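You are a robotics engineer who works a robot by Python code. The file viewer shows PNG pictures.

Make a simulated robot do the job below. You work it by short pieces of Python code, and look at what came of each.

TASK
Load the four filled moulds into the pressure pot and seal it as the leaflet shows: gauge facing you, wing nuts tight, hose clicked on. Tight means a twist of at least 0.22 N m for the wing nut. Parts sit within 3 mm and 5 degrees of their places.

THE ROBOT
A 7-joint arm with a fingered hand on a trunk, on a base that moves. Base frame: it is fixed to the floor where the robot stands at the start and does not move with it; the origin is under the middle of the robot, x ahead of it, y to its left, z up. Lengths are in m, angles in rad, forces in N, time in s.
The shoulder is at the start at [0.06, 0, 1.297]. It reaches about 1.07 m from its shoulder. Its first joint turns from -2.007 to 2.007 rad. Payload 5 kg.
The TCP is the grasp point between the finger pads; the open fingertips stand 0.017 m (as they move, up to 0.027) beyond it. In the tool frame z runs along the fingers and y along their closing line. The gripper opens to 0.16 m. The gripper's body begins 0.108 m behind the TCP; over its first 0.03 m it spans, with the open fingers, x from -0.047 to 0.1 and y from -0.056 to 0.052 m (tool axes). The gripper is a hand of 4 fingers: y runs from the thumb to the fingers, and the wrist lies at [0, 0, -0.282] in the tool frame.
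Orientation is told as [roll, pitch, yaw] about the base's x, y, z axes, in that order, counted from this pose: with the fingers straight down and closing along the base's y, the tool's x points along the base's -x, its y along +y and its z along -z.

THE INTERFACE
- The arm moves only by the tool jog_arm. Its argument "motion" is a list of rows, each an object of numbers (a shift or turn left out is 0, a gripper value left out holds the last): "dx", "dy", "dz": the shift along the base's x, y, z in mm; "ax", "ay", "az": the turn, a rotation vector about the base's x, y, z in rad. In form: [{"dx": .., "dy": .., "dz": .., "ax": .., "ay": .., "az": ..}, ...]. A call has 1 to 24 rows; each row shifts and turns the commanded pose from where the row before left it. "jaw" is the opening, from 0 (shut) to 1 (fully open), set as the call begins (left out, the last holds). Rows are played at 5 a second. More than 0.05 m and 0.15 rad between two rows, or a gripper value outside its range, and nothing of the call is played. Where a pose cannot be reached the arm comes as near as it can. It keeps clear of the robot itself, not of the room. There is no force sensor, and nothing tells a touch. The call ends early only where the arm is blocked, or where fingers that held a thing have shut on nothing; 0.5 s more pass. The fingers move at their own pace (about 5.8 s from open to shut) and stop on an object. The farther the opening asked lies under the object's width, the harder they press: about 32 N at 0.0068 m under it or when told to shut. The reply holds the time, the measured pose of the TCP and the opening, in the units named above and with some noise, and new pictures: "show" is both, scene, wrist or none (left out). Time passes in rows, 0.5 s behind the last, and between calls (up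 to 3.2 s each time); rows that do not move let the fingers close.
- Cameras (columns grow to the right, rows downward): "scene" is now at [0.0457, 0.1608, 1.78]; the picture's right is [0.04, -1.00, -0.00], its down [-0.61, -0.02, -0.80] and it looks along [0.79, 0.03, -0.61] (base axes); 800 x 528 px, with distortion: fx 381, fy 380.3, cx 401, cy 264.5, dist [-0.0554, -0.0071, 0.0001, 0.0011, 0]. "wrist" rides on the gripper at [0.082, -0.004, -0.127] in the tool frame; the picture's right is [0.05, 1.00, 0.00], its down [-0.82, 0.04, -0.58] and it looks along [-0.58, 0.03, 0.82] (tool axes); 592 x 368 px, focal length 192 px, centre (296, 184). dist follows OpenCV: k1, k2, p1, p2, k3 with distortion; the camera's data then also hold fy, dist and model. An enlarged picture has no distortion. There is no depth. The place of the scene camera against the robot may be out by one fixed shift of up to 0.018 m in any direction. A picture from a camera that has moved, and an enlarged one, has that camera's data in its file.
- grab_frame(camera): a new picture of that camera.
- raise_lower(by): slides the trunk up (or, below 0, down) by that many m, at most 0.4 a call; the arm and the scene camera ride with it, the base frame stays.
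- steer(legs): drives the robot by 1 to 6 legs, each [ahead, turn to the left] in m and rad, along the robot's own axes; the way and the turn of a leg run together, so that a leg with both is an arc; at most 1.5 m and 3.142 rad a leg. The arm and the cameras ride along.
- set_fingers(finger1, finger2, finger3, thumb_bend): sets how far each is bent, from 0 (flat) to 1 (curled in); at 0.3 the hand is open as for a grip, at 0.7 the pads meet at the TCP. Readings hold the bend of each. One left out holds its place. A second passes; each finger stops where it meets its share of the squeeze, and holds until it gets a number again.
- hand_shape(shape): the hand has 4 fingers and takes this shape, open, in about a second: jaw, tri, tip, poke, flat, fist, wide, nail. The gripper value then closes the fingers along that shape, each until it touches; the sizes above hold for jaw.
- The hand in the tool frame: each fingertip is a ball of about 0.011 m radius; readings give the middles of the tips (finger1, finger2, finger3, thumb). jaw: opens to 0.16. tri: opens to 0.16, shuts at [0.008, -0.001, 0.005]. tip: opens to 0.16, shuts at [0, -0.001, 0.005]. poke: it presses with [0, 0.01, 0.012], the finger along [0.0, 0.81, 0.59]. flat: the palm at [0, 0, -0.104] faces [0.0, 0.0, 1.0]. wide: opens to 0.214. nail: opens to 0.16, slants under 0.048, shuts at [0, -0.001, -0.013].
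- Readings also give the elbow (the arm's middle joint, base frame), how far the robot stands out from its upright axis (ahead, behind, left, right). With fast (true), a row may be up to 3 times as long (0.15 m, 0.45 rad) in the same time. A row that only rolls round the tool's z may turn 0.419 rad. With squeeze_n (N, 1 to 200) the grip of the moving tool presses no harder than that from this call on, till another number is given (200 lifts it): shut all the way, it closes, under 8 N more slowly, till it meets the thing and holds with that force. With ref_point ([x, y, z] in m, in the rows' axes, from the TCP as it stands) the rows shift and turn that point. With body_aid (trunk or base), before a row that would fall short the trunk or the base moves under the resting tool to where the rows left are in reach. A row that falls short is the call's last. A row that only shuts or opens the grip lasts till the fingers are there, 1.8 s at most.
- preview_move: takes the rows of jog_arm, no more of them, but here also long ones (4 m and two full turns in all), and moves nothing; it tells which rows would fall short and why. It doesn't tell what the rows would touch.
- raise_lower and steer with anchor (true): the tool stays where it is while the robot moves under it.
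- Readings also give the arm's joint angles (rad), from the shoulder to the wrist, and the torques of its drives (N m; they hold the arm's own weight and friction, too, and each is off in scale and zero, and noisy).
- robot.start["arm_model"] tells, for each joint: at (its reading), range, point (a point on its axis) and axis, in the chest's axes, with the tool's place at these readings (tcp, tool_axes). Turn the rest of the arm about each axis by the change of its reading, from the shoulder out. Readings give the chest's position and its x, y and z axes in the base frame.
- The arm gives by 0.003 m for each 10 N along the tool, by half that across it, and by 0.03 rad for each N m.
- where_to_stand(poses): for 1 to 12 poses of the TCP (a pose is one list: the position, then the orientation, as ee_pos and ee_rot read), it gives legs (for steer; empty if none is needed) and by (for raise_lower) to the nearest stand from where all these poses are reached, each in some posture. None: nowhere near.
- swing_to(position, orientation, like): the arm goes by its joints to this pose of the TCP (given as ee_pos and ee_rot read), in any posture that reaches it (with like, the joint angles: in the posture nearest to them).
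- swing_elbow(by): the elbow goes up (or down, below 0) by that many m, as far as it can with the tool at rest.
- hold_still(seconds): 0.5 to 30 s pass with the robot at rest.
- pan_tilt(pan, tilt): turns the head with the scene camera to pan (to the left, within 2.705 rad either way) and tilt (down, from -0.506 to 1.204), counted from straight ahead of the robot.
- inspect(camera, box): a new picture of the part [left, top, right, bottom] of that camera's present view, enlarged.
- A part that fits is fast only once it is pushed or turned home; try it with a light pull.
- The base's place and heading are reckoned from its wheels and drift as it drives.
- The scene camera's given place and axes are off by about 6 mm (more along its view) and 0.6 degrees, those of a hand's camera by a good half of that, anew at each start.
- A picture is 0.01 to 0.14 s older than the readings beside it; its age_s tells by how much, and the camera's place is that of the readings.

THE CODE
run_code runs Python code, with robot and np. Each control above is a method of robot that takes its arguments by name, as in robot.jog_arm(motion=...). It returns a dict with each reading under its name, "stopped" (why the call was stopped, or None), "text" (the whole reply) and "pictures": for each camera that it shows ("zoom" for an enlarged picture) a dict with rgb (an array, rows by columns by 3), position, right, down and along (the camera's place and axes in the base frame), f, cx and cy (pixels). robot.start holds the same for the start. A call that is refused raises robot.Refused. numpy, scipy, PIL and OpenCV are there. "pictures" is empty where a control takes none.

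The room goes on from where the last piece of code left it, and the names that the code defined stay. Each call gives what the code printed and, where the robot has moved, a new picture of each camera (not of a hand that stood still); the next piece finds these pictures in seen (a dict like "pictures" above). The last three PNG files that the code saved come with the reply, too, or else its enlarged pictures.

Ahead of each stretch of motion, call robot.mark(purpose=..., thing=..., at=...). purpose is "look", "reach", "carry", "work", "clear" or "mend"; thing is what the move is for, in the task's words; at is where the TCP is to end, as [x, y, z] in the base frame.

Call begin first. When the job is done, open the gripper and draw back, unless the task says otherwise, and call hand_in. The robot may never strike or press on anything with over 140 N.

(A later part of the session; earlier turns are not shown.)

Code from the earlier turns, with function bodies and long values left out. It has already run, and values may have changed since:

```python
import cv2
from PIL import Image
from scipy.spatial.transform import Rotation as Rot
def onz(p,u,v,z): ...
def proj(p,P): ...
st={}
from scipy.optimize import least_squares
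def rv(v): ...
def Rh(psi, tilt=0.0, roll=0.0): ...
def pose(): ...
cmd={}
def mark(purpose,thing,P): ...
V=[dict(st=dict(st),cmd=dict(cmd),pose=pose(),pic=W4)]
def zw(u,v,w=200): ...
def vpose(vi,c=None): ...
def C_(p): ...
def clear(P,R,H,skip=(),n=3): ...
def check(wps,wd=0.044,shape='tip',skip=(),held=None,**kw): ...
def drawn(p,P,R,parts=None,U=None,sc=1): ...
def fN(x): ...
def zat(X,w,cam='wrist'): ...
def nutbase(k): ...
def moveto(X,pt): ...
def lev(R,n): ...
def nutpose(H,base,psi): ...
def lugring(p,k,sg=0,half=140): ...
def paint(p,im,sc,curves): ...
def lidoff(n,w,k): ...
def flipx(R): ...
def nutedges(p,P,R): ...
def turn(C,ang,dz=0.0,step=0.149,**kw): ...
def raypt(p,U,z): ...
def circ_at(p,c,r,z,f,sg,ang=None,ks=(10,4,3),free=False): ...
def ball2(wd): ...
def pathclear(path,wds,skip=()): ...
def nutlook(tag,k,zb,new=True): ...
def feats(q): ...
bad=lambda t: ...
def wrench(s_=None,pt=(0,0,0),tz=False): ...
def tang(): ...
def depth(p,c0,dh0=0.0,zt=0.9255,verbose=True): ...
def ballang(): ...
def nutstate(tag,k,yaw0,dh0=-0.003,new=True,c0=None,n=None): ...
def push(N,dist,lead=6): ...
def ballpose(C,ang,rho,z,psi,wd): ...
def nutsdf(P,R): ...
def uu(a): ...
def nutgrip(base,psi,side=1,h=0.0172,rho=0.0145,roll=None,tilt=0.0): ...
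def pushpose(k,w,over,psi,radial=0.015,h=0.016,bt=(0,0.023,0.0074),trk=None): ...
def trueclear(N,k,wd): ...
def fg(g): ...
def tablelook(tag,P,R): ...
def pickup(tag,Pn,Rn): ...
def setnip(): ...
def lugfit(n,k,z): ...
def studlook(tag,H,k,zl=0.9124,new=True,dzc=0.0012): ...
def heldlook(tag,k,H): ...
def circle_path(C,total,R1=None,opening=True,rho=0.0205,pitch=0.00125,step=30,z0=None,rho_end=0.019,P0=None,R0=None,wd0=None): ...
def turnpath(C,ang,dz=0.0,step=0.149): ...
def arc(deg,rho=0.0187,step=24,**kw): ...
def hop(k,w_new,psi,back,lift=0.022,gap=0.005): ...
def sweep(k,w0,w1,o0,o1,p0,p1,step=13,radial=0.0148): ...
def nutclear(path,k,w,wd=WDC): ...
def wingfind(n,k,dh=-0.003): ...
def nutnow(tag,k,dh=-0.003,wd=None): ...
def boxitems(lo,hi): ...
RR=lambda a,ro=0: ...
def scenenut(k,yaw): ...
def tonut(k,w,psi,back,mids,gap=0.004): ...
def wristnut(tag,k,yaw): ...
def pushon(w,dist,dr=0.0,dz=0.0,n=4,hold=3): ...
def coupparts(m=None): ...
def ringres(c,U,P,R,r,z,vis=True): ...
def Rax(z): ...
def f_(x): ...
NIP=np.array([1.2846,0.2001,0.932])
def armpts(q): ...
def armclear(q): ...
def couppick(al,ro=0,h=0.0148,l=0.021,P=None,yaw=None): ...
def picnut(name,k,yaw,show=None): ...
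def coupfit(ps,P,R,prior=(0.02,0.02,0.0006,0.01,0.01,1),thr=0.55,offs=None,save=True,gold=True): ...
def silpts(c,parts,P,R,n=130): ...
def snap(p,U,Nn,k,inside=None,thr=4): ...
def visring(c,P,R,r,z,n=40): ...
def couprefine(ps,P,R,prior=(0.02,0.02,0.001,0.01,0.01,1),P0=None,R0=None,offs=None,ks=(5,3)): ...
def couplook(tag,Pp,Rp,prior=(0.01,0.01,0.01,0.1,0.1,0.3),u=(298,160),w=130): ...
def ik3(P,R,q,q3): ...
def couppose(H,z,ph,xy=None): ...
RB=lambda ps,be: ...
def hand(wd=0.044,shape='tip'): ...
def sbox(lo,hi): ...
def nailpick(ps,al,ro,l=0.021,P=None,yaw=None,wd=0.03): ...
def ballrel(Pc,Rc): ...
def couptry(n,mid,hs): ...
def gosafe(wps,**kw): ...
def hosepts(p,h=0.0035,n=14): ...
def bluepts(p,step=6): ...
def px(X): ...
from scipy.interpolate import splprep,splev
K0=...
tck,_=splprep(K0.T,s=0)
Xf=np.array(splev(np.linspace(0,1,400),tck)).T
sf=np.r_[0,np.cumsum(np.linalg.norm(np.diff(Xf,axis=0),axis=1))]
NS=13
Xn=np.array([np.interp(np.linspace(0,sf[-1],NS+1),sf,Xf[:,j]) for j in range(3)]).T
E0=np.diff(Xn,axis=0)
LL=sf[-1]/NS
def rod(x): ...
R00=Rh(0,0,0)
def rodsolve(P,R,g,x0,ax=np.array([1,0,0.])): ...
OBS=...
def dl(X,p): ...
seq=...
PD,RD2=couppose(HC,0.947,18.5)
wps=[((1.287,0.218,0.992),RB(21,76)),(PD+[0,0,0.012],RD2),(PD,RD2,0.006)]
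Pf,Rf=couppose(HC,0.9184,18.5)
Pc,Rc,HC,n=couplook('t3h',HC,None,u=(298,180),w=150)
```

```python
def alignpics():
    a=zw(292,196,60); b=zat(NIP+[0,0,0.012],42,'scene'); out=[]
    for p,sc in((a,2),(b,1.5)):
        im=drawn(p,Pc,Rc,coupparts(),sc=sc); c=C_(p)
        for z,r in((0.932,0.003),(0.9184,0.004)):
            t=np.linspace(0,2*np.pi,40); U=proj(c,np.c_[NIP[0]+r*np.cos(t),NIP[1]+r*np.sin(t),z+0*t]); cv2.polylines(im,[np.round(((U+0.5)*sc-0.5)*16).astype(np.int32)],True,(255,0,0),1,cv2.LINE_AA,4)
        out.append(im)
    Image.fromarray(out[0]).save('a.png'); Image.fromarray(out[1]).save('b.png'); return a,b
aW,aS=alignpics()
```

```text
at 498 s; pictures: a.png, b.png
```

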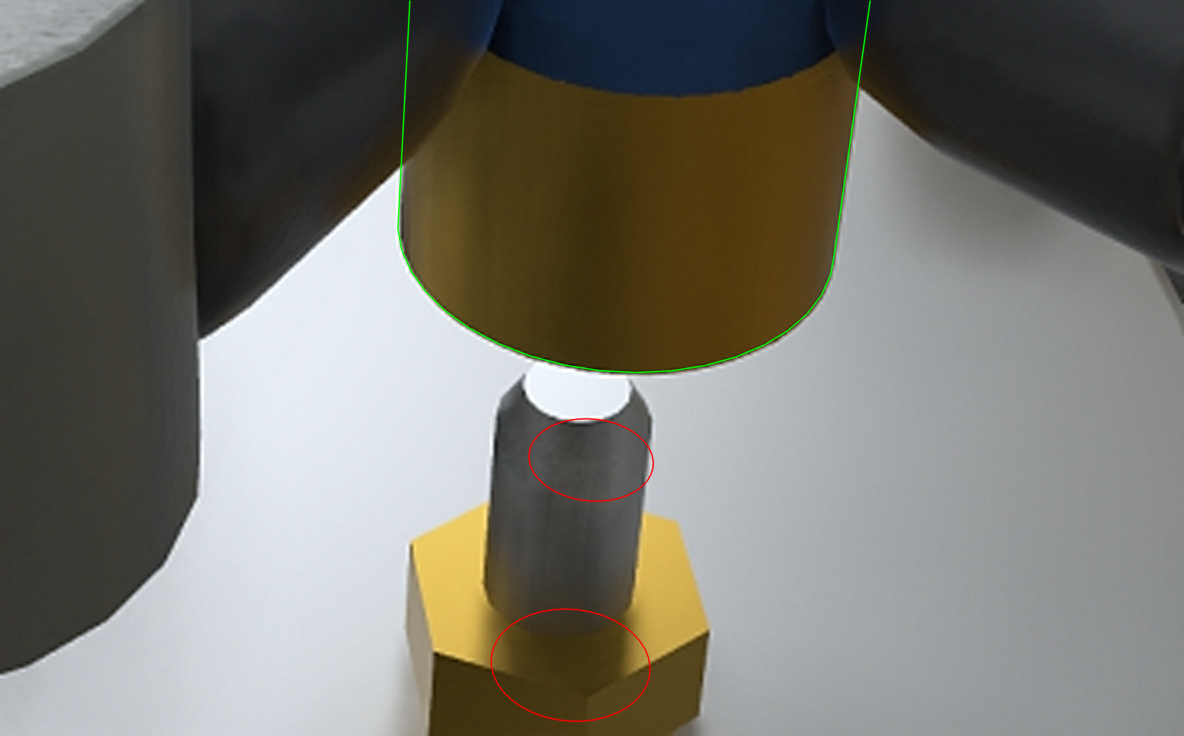

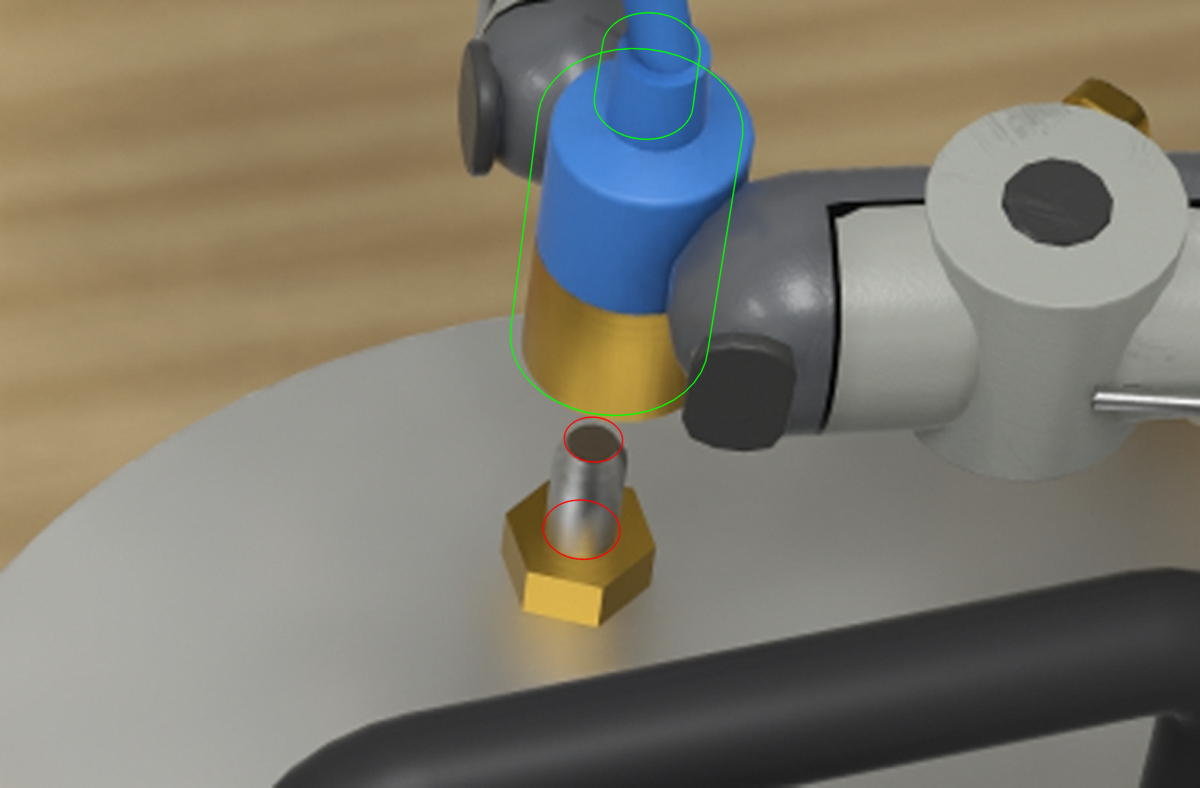

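```python
def relfit(aW,aS,uW,uS,Pc,Rc):
    Ps,Rs=couprefine([aS],*coupfit([aS],Pc,Rc,prior=(0.003,0.003,0.003,0.005,0.005,0.3),save=False),prior=(0.003,0.003,0.003,0.005,0.005,0.3),P0=Pc,R0=Rc)
    cW,cS=C_(aW),C_(aS); dW=proj(cW,Pc)[0]-uW; dS=proj(cS,Ps)[0]-uS
    kW=1e3*np.linalg.norm(Pc-cW['position'])/cW['f']; kS=1e3*np.linalg.norm(Pc-cS['position'])/cS['f']
    s=least_squares(lambda D:np.r_[kW*(proj(cW,Pc)[0]-proj(cW,Pc-D)[0]-dW),kS*(proj(cS,NIP+D)[0]-proj(cS,NIP)[0]-dS)],np.array([0,0,0.012]),x_scale=1e-3)
    print('face minus nipple top (mm)',(s.x*1e3).round(2),'res',s.fun.round(2),'scene face',Ps.round(4)); return s.x,Ps
D0,Ps0=relfit(aW,aS,(np.array([578,386])+0.5)/2-0.5,(np.array([592.5,443])+0.5)/1.5-0.5,Pc,Rc)
NIPS=onz(C_(aS),*((np.array([592.5,443])+0.5)/1.5-0.5),0.932); print(NIPS)
Pj,Rj=couprefine([n,aS],Pc,Rc,prior=(0.01,0.01,0.01,0.2,0.2,0.3),offs=[np.zeros(3),Ps0-Pc]); print(Rj[:,2])
print(pose()[0],cmd['P'])
```

```text
coupler face [1.2872 0.202  0.9433] axis [ 0.002 -0.     1.   ] heading 173.3 171/200
refined face [1.2863 0.2003 0.9451] axis [0.011 0.002 1.   ] heading -172.0 85/88
face minus nipple top (mm) [ 2.37  1.81 11.74] res [ 0.02 -0.01  0.01  0.01] scene face [1.2863 0.2003 0.9451]
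[1.2844 0.1996 0.932 ]
refined face [1.285  0.2003 0.9463] axis [0.013 0.    1.   ] heading -178.4 162/184
[0.013  0.0004 0.9999]
[1.2946 0.2056 0.9671] [1.2942 0.2058 0.9674]
at 498 s; pictures: o.png, o2.png
```

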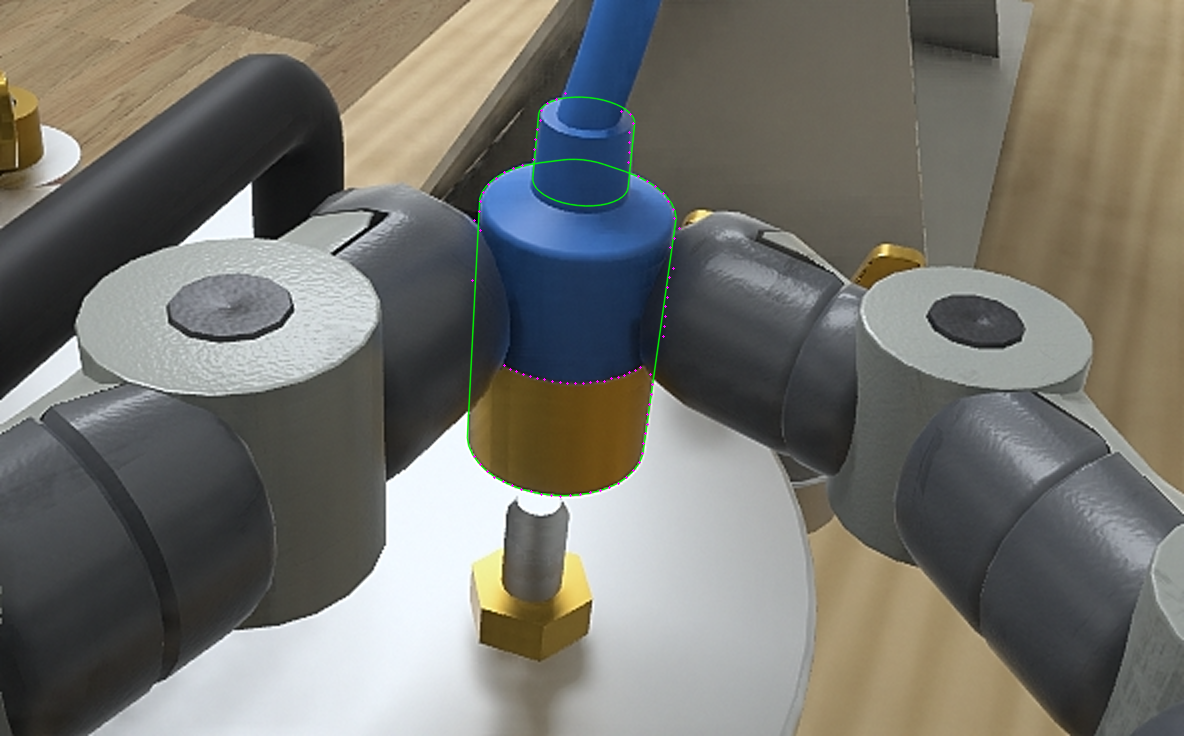

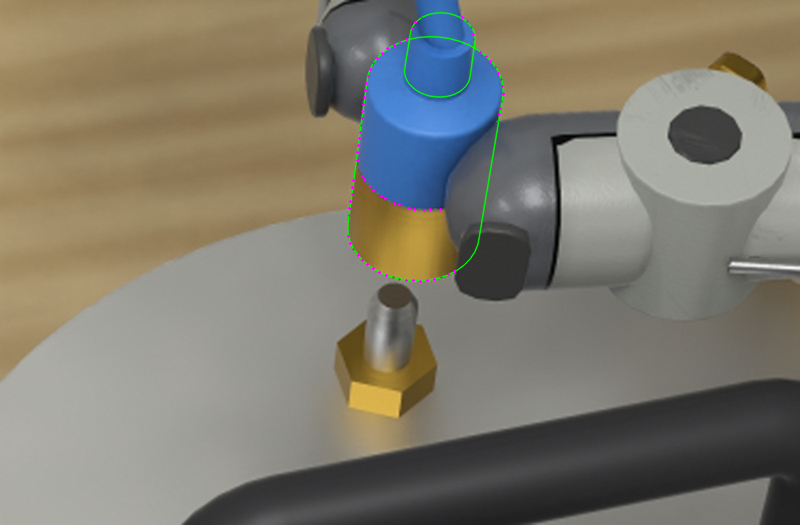

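```python
NW=Pc-D0; cW=C_(aW); f2_=lambda u:(np.array(u,float)+0.5)/2-0.5
hb=least_squares(lambda h:proj(cW,NW-[0,0,h[0]])[0]-f2_((560,585)),[0.013]).x[0]
HEX=np.array([onz(cW,*f2_(u),NW[2]-hb)-NW for u in((433,652),(585,695),(710,632),(678,522),(412,544))]); print(hb,HEX.round(4),np.linalg.norm(HEX[:,:2],axis=1))
aW0,aS0,cW0,NW0=aW,aS,cW,NW
dR=rv([0,-0.011,0]); Pv,Rv=vpose(len(V)-1)
P1=cmd['P']+(dR-np.eye(3))@(Pv-Pc)-D0+[0,0,0.0025]; R1=dR@cmd['R']
gosafe([(P1,R1)],v=0.004,blend=0.4,settle=1)
Pc,Rc,HC,n=couplook('t3i',HC,None,prior=(0.003,0.003,0.003,0.02,0.02,0.3),u=(298,180),w=150); ballrel(Pc,Rc)
aW,aS=alignpics()
```

```text
0.013000023290526042 [[ 0.007  -0.004  -0.013 ]
 [ 0.0068  0.0038 -0.013 ]
 [ 0.0002  0.0081 -0.013 ]
 [-0.0069  0.004  -0.013 ]
 [ 0.0002 -0.0078 -0.013 ]] [0.0081 0.0078 0.0081 0.008  0.0078]
t 498.8 stop None | cmd [1.2917 0.204  0.9583] fk-cmd [-0.5 -0.   0.2] ee-cmd [-0.5 -0.2 -0.3] rot err [-0.     0.002  0.001] w 0.0135
   q [0.949, 1.19, 0.67, 1.401, -0.419, 2.323, -1.637] tau [-2.1, -24.83, 5.99, -7.04, 1.38, 1.8, -0.05] chest z 1.087 elbow [ 1.511 -0.018  1.201]
cam-derived minus cmd [-0.5  0.4 -0.9] [0.0016 0.0023 0.0002] readings minus cmd [-0.5 -0.1 -0.1] [-0.0003  0.0022  0.001 ]
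coupler face [1.2814 0.1975 0.9376] axis [0.008 0.028 1.   ] heading -105.0 153/200
refined face [1.2817 0.1984 0.9376] axis [-0.001  0.004  1.   ] heading -74.6 82/96
[[0.0297, 0.0945, 0.0042], [0.0004, 0.0144, 0.0067], [-0.0298, 0.0942, 0.0055], [-0.0001, -0.0208, 0.0047]] 0.0135 mid in tool [-0.001  -0.0024  0.0107] axis [ 0.999  0.033 -0.021] F [-0.1  1.  -0.9]
['f2 l 21.0 dist 17.2 off 4.0', 'th l 19.4 dist 19.4 off 6.0'] F [-0.1  1.  -0.9]
at 499 s; pictures: scene, wrist, o.png, a.png, b.png
```

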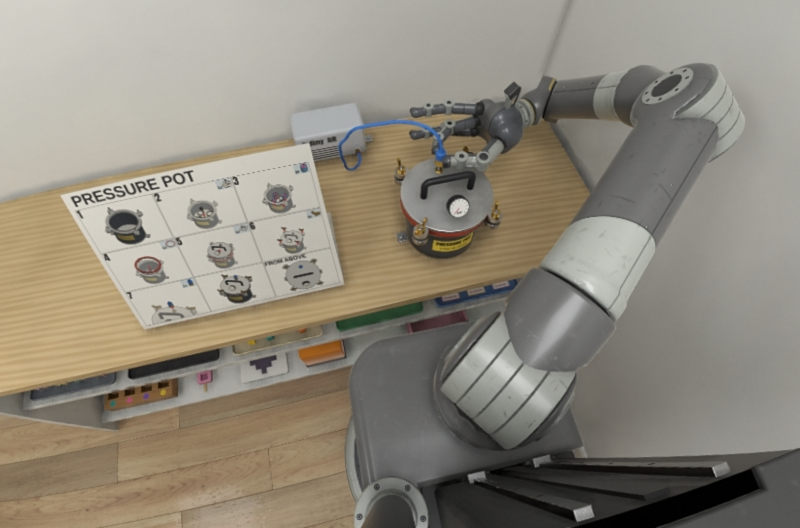

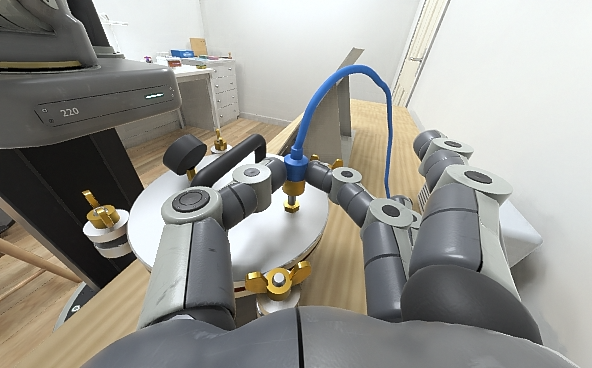

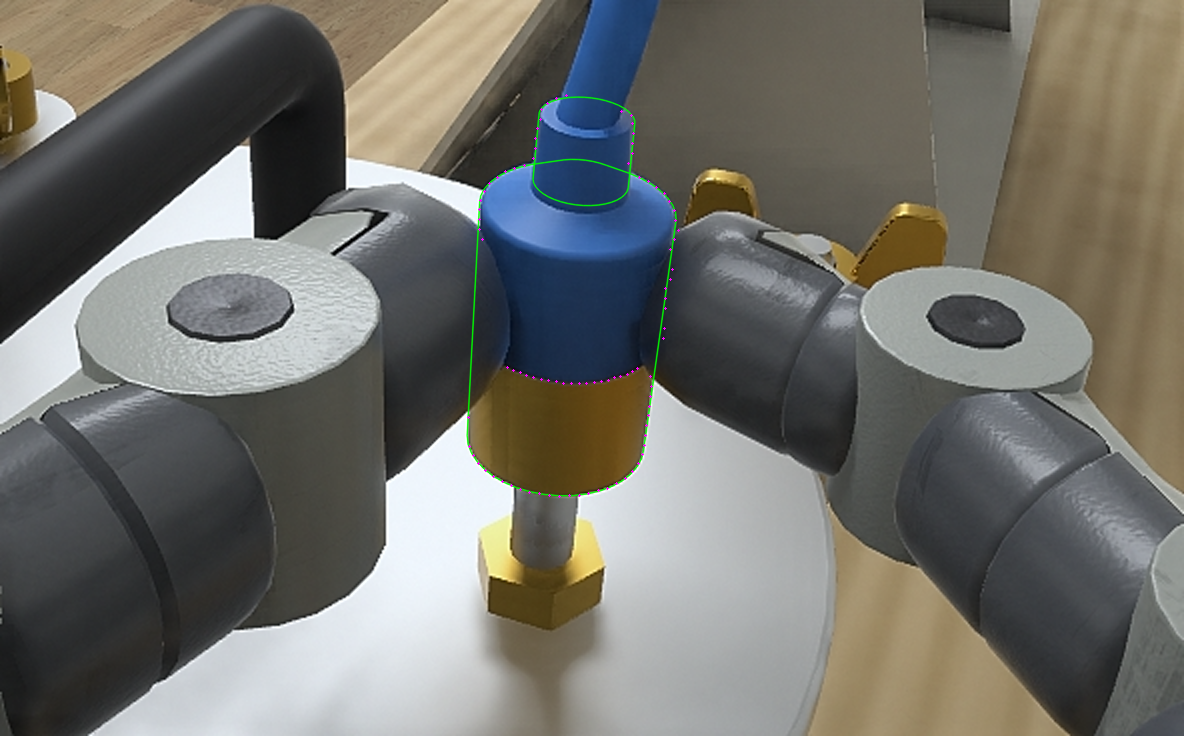

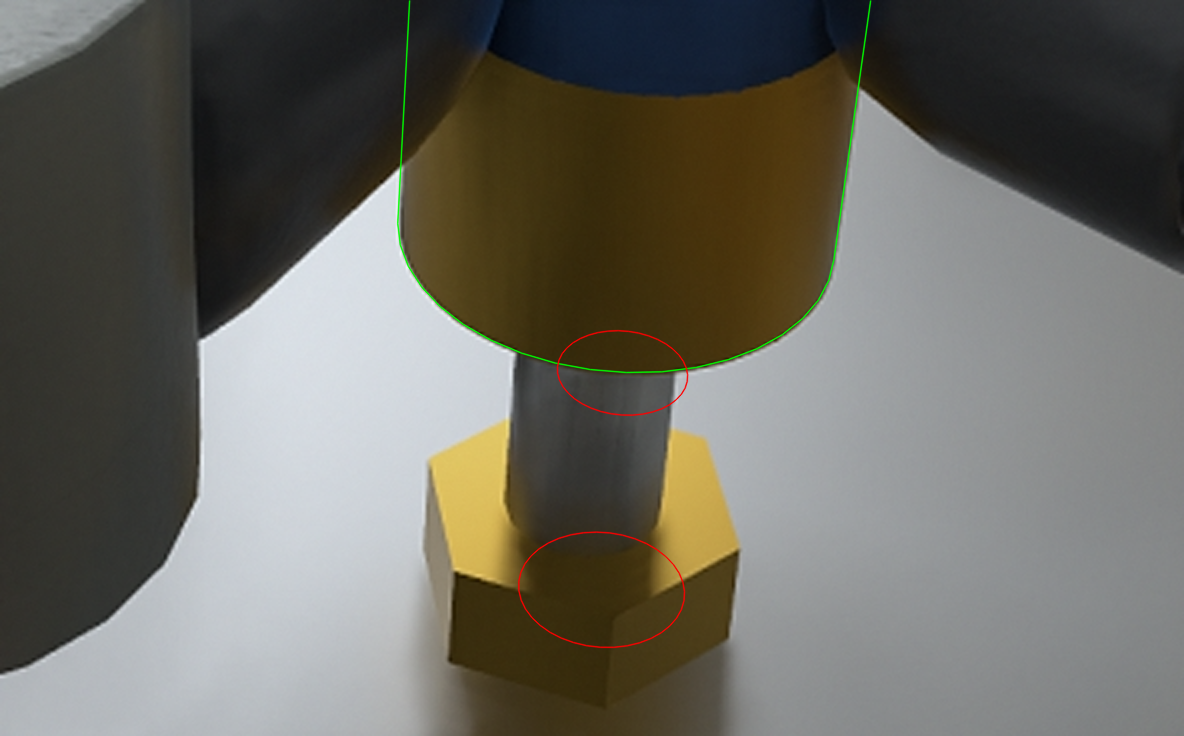

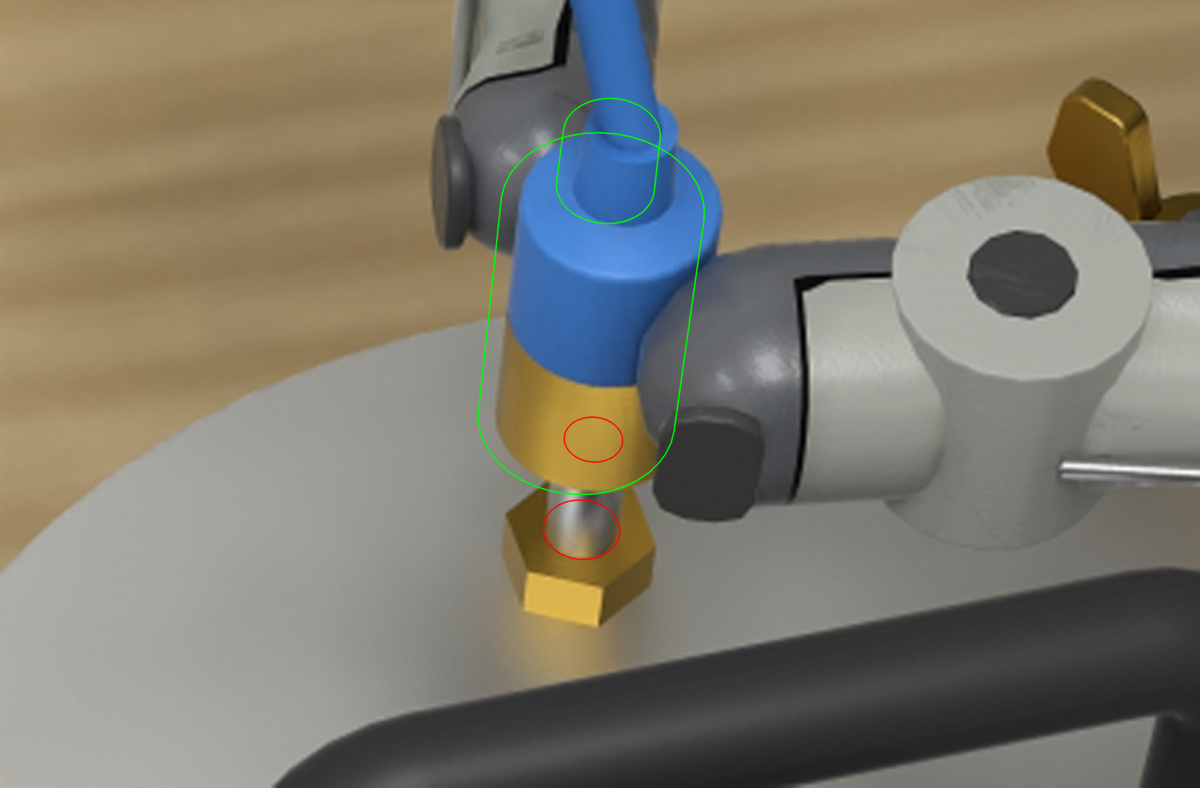

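```python
uS0=(np.array([592.5,443])+0.5)/1.5-0.5
def hexrel(corners,idx=range(5)):
    cW=C_(aW); N=np.mean([onz(cW,*f2_(u),NW0[2]-hb)-HEX[i] for i,u in zip(idx,corners)],0)
    return relfit(aW,aS,proj(cW,N)[0],uS0,Pc,Rc)
D1,Ps1=hexrel(((453,571),(613,616),(740,550),(706,438),(429,461)))
```

```text
coupler face [1.2843 0.1997 0.9361] axis [-0.007  0.005  1.   ] heading -33.0 165/200
refined face [1.2837 0.1987 0.9372] axis [0.001 0.004 1.   ] heading -104.0 78/81
face minus nipple top (mm) [-0.15  0.39  3.66] res [ 0.01 -0.    0.01  0.01] scene face [1.2837 0.1987 0.9372]
at 499 s; pictures: o.png
```

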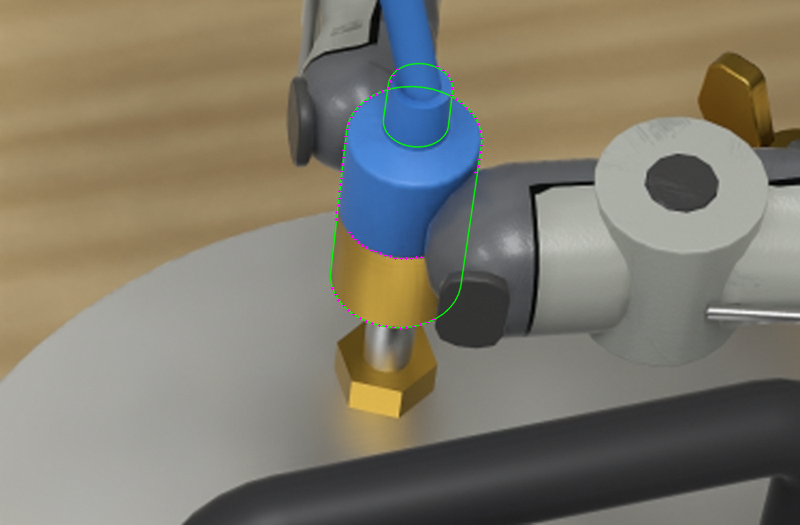

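```python
F00=wrench()[0]
mark('work','hose coupler',cmd['P']-[0,0,0.0175])
gosafe([(cmd['P']+[0.0001,-0.00035,-0.007],None)],v=0.0025,blend=0.3,settle=0)
Pc,Rc,HC,n=couplook('t3j',HC,None,prior=(0.003,0.003,0.003,0.05,0.05,0.3),u=(298,180),w=150); ballrel(Pc,Rc)
aW,aS=alignpics()
```

```text
t 499.8 stop None | cmd [1.2918 0.2036 0.9513] fk-cmd [-0.1  0.2  0.9] ee-cmd [-1.1 -0.4  0.2] rot err [-0.     0.003  0.   ] w 0.0135
   q [0.948, 1.201, 0.667, 1.396, -0.421, 2.316, -1.639] tau [-1.89, -25.01, 6.02, -7.27, 1.15, 1.71, 0.05] chest z 1.087 elbow [ 1.511 -0.018  1.198]
cam-derived minus cmd [-1.6  0.3 -0.8] [0.0011 0.0032 0.0012] readings minus cmd [-0.6 -0.1  0.5] [-0.0002  0.0026  0.0004]
coupler face [1.2815 0.197  0.9312] axis [0.001 0.036 0.999] heading -91.9 142/200
refined face [1.2814 0.198  0.9311] axis [-0.     0.004  1.   ] heading -86.9 83/93
[[0.0297, 0.0945, 0.0042], [0.0004, 0.0144, 0.0067], [-0.0298, 0.0942, 0.0055], [-0.0001, -0.0208, 0.0047]] 0.0135 mid in tool [-0.001  -0.0023  0.0108] axis [ 0.999  0.032 -0.022] F [ 0.5  0.4 -1.2]
['f2 l 21.1 dist 17.2 off 4.1', 'th l 19.5 dist 19.5 off 6.1'] F [ 0.5  0.4 -1.2]
at 500 s; pictures: scene, wrist, o.png, a.png, b.png
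```

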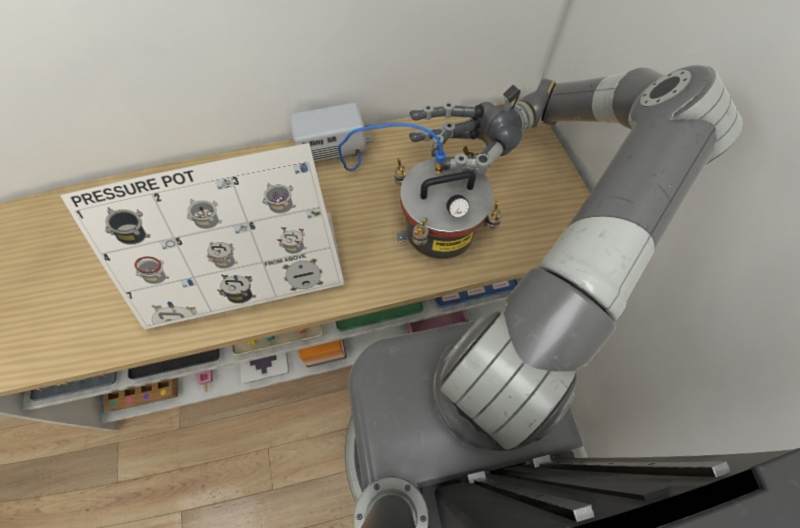

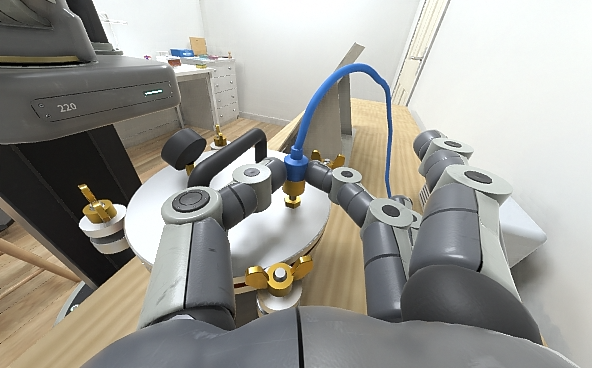

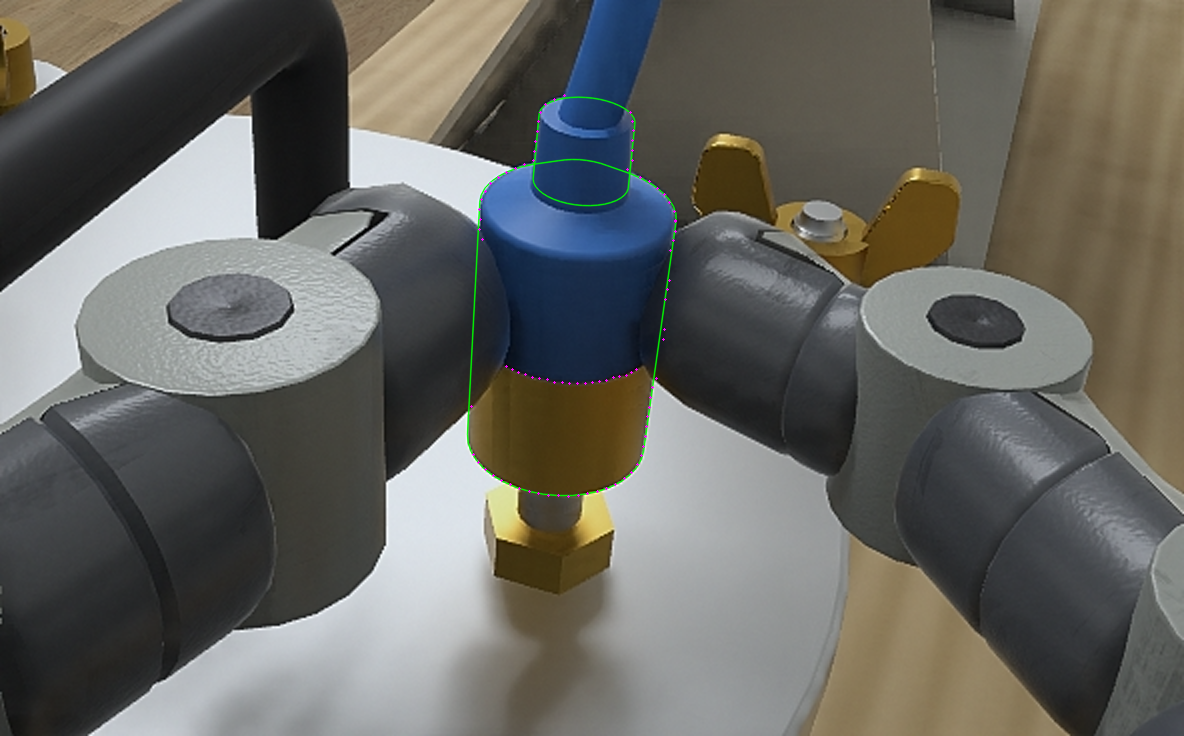

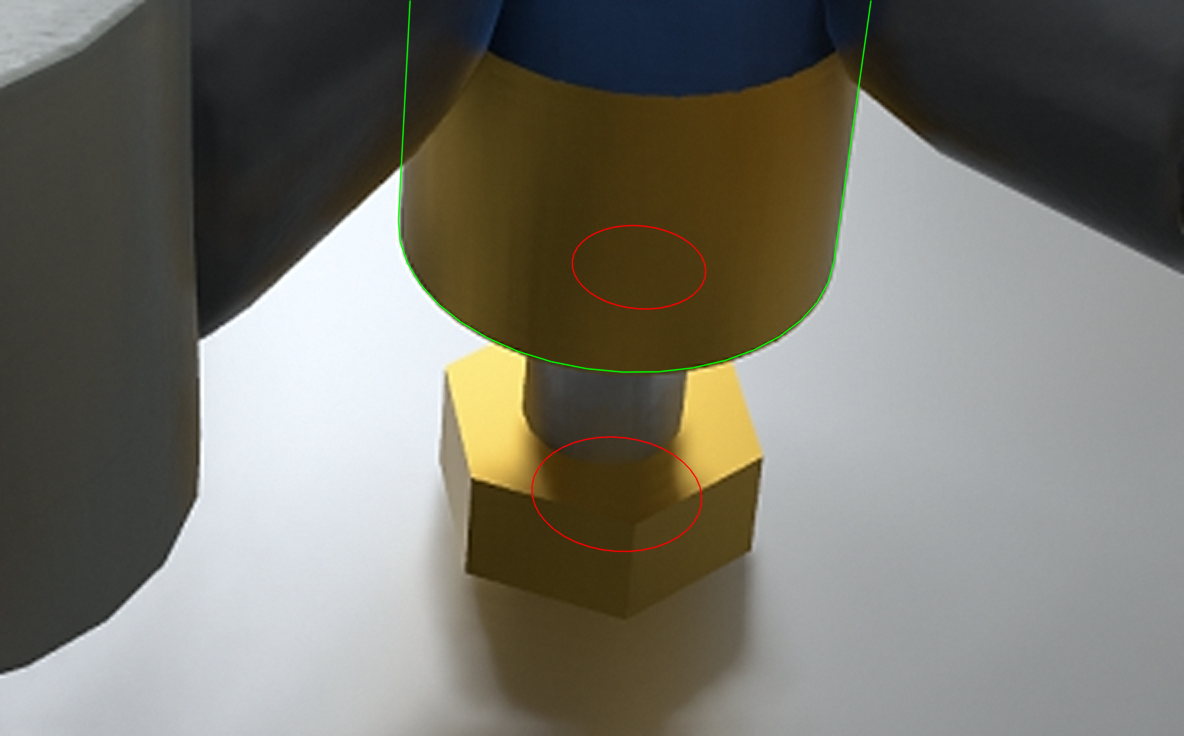

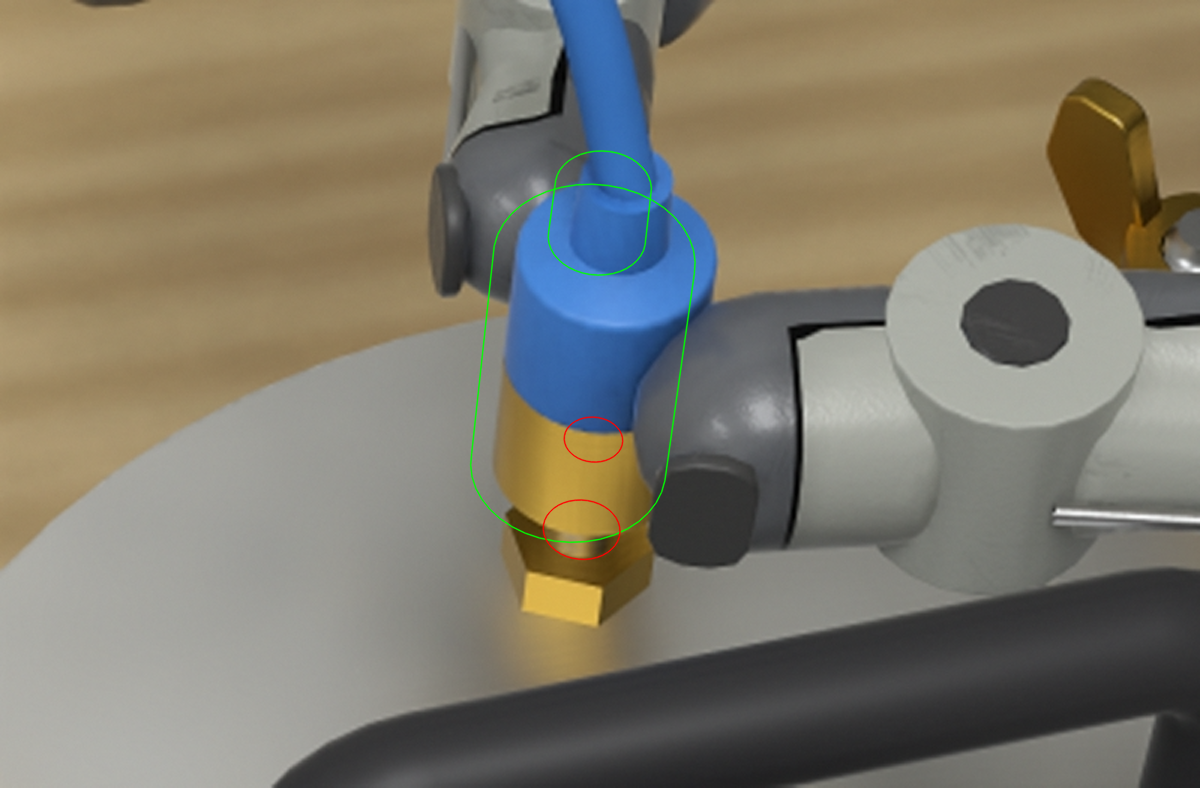

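```python
D2,Ps2=hexrel(((471,477),(634,523),(763,457),(446,369)),(0,1,2,4))
gosafe([(cmd['P']+np.r_[-0.5*D2[:2],-(0.013+D2[2])+0.002],None)],v=0.0025,blend=0.3,settle=0)
Pc,Rc,HC,n=couplook('t3k',HC,None,prior=(0.003,0.003,0.003,0.05,0.05,0.3),u=(298,180),w=150); ballrel(Pc,Rc)
aW,aS=alignpics()
t_=zw(255,255,170); Image.fromarray(cv2.resize(t_['rgb'],None,fx=2,fy=2,interpolation=cv2.INTER_CUBIC)).save('c.png')
```

```text
coupler face [1.2843 0.1992 0.9298] axis [-0.005  0.006  1.   ] heading -52.8 166/200
refined face [1.2839 0.1987 0.9305] axis [0.001 0.004 1.   ] heading -101.4 76/79
face minus nipple top (mm) [-0.12 -0.14 -2.45] res [ 0.03 -0.01  0.02  0.02] scene face [1.2839 0.1987 0.9305]
t 501.0 stop None | cmd [1.2918 0.2037 0.9427] fk-cmd [-0.5  0.8  3.2] ee-cmd [-1.6  0.3  3.5] rot err [-0.003  0.008 -0.001] w 0.0135
   q [0.944, 1.218, 0.665, 1.386, -0.426, 2.318, -1.641] tau [-2.49, -22.68, 3.67, -7.47, -0.51, -0.75, -0.06] chest z 1.0871 elbow [ 1.515 -0.017  1.191]
cam-derived minus cmd [-0.5  1.2  2.1] [ 0.0003  0.0089 -0.0016] readings minus cmd [-1.   0.6  3.3] [-0.003   0.0077 -0.0007]
coupler face [1.2811 0.2003 0.9257] axis [ 0.005 -0.047  0.999] heading 95.5 130/200
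refined face [1.2811 0.1985 0.9257] axis [0.009 0.015 1.   ] heading -120.4 74/90
[[0.0297, 0.0945, 0.0042], [0.0004, 0.0144, 0.0067], [-0.0298, 0.0942, 0.0055], [-0.0001, -0.0208, 0.0047]] 0.0135 mid in tool [-0.0007 -0.0024  0.011 ] axis [ 0.999  0.04  -0.028] F [ -0.4   2.2 -11.3]
['f2 l 20.9 dist 17.3 off 4.3', 'th l 19.1 dist 19.5 off 6.3'] F [ -0.4   2.2 -11.3]
at 501 s; pictures: scene, wrist, a.png, b.png, c.png
```

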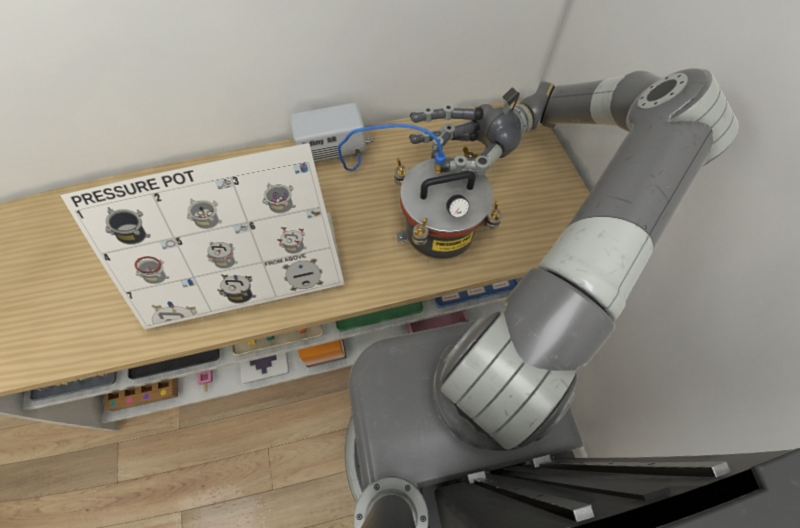

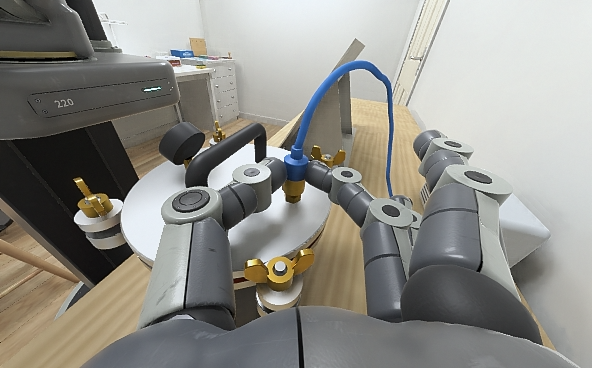

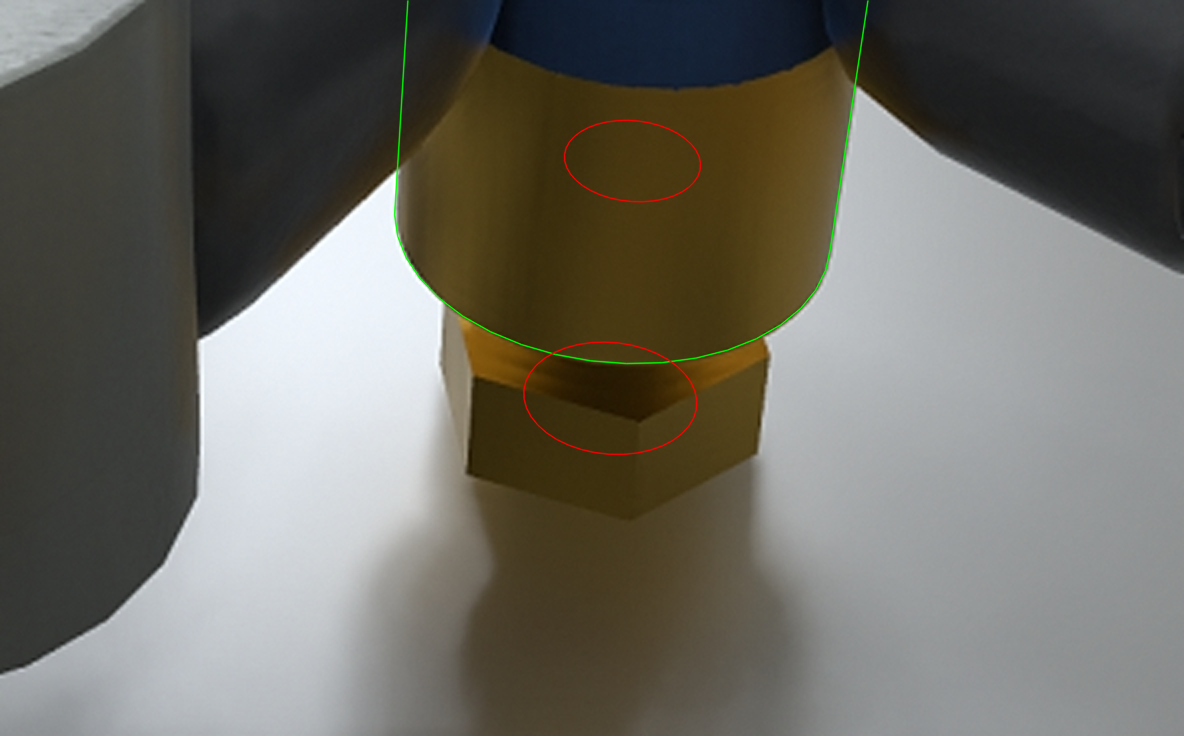

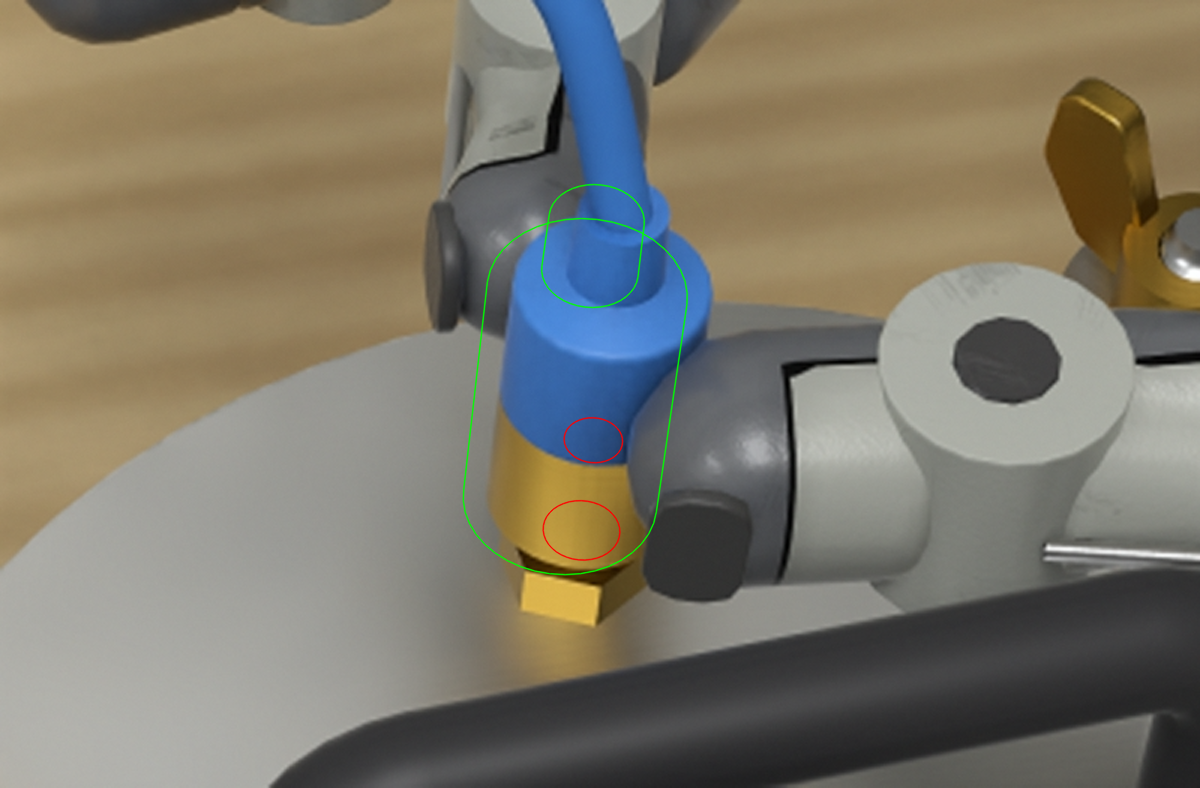

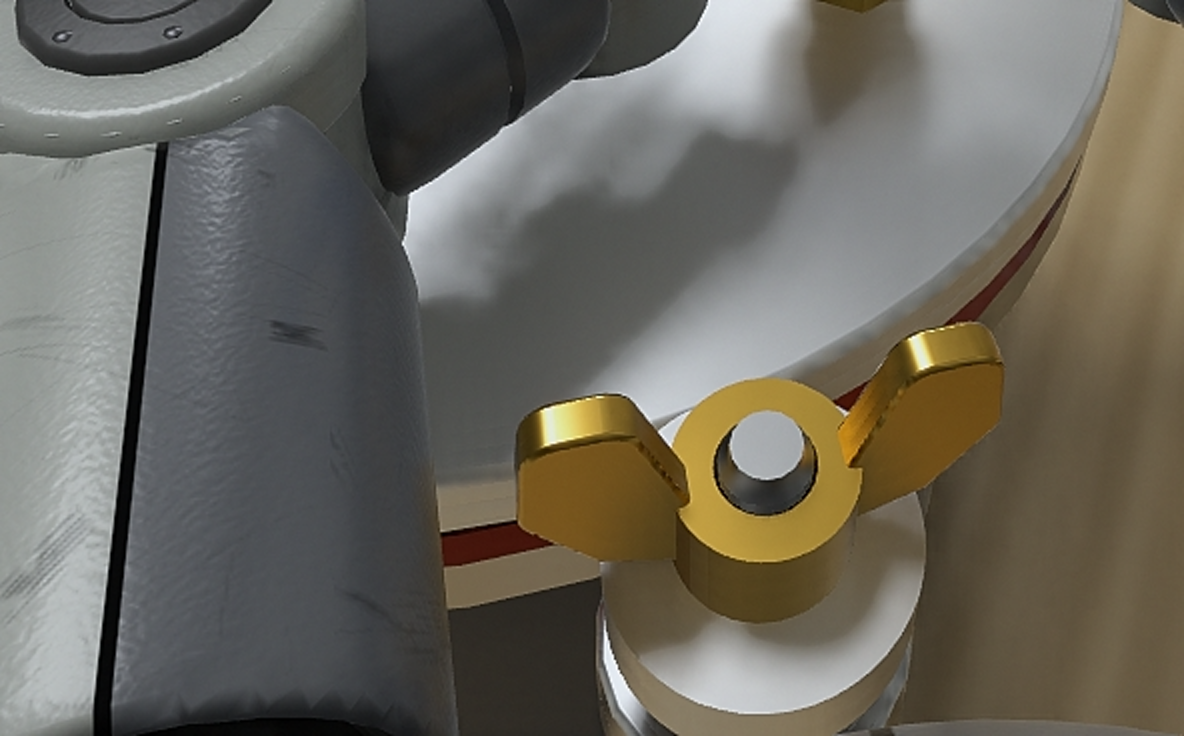

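```python
D3,Ps3=hexrel(((474,375),(640,422),(771,355)),(0,1,2))
gosafe([(cmd['P']+[0.0002,-0.0002,-0.003],None)],v=0.0015,blend=0.3,settle=0)
Pc,Rc,HC,n=couplook('t3l',HC,None,prior=(0.003,0.003,0.003,0.05,0.05,0.3),u=(298,180),w=150); ballrel(Pc,Rc)
aW,aS=alignpics()
```

```text
coupler face [1.284  0.1988 0.9253] axis [0.005 0.018 1.   ] heading -105.5 158/200
refined face [1.2838 0.1986 0.9256] axis [0.012 0.017 1.   ] heading -124.9 75/80
face minus nipple top (mm) [-0.1  -0.03 -7.91] res [ 0.15 -0.08  0.12  0.12] scene face [1.2838 0.1986 0.9256]
t 501.6 stop None | cmd [1.292  0.2035 0.9397] fk-cmd [-0.2  0.2  4.4] ee-cmd [0.  0.6 5.1] rot err [-0.003  0.01  -0.001] w 0.0135
   q [0.946, 1.22, 0.663, 1.388, -0.424, 2.314, -1.642] tau [-2.53, -20.75, 2.08, -6.11, -1.6, -1.95, 0.04] chest z 1.0872 elbow [ 1.514 -0.015  1.193]
cam-derived minus cmd [ 0.2 -0.6  4.8] [-0.0003  0.0113 -0.0018] readings minus cmd [-0.1  0.4  4.7] [-0.0033  0.0096 -0.001 ]
coupler face [1.2803 0.1979 0.9239] axis [ 0.03  -0.009  1.   ] heading 163.9 139/200
refined face [1.2826 0.198  0.9248] axis [-0.004  0.002  1.   ] heading -30.9 82/98
[[0.0297, 0.0945, 0.0042], [0.0004, 0.0144, 0.0067], [-0.0298, 0.0942, 0.0055], [-0.0001, -0.0208, 0.0047]] 0.0135 mid in tool [-0.0004 -0.0023  0.0107] axis [ 0.999  0.032 -0.01 ] F [ -1.6   0.7 -16.1]
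['f2 l 20.4 dist 17.1 off 4.0', 'th l 18.8 dist 19.5 off 6.0'] F [ -1.6   0.7 -16.1]
at 502 s; pictures: scene, wrist, o.png, a.png, b.png
```

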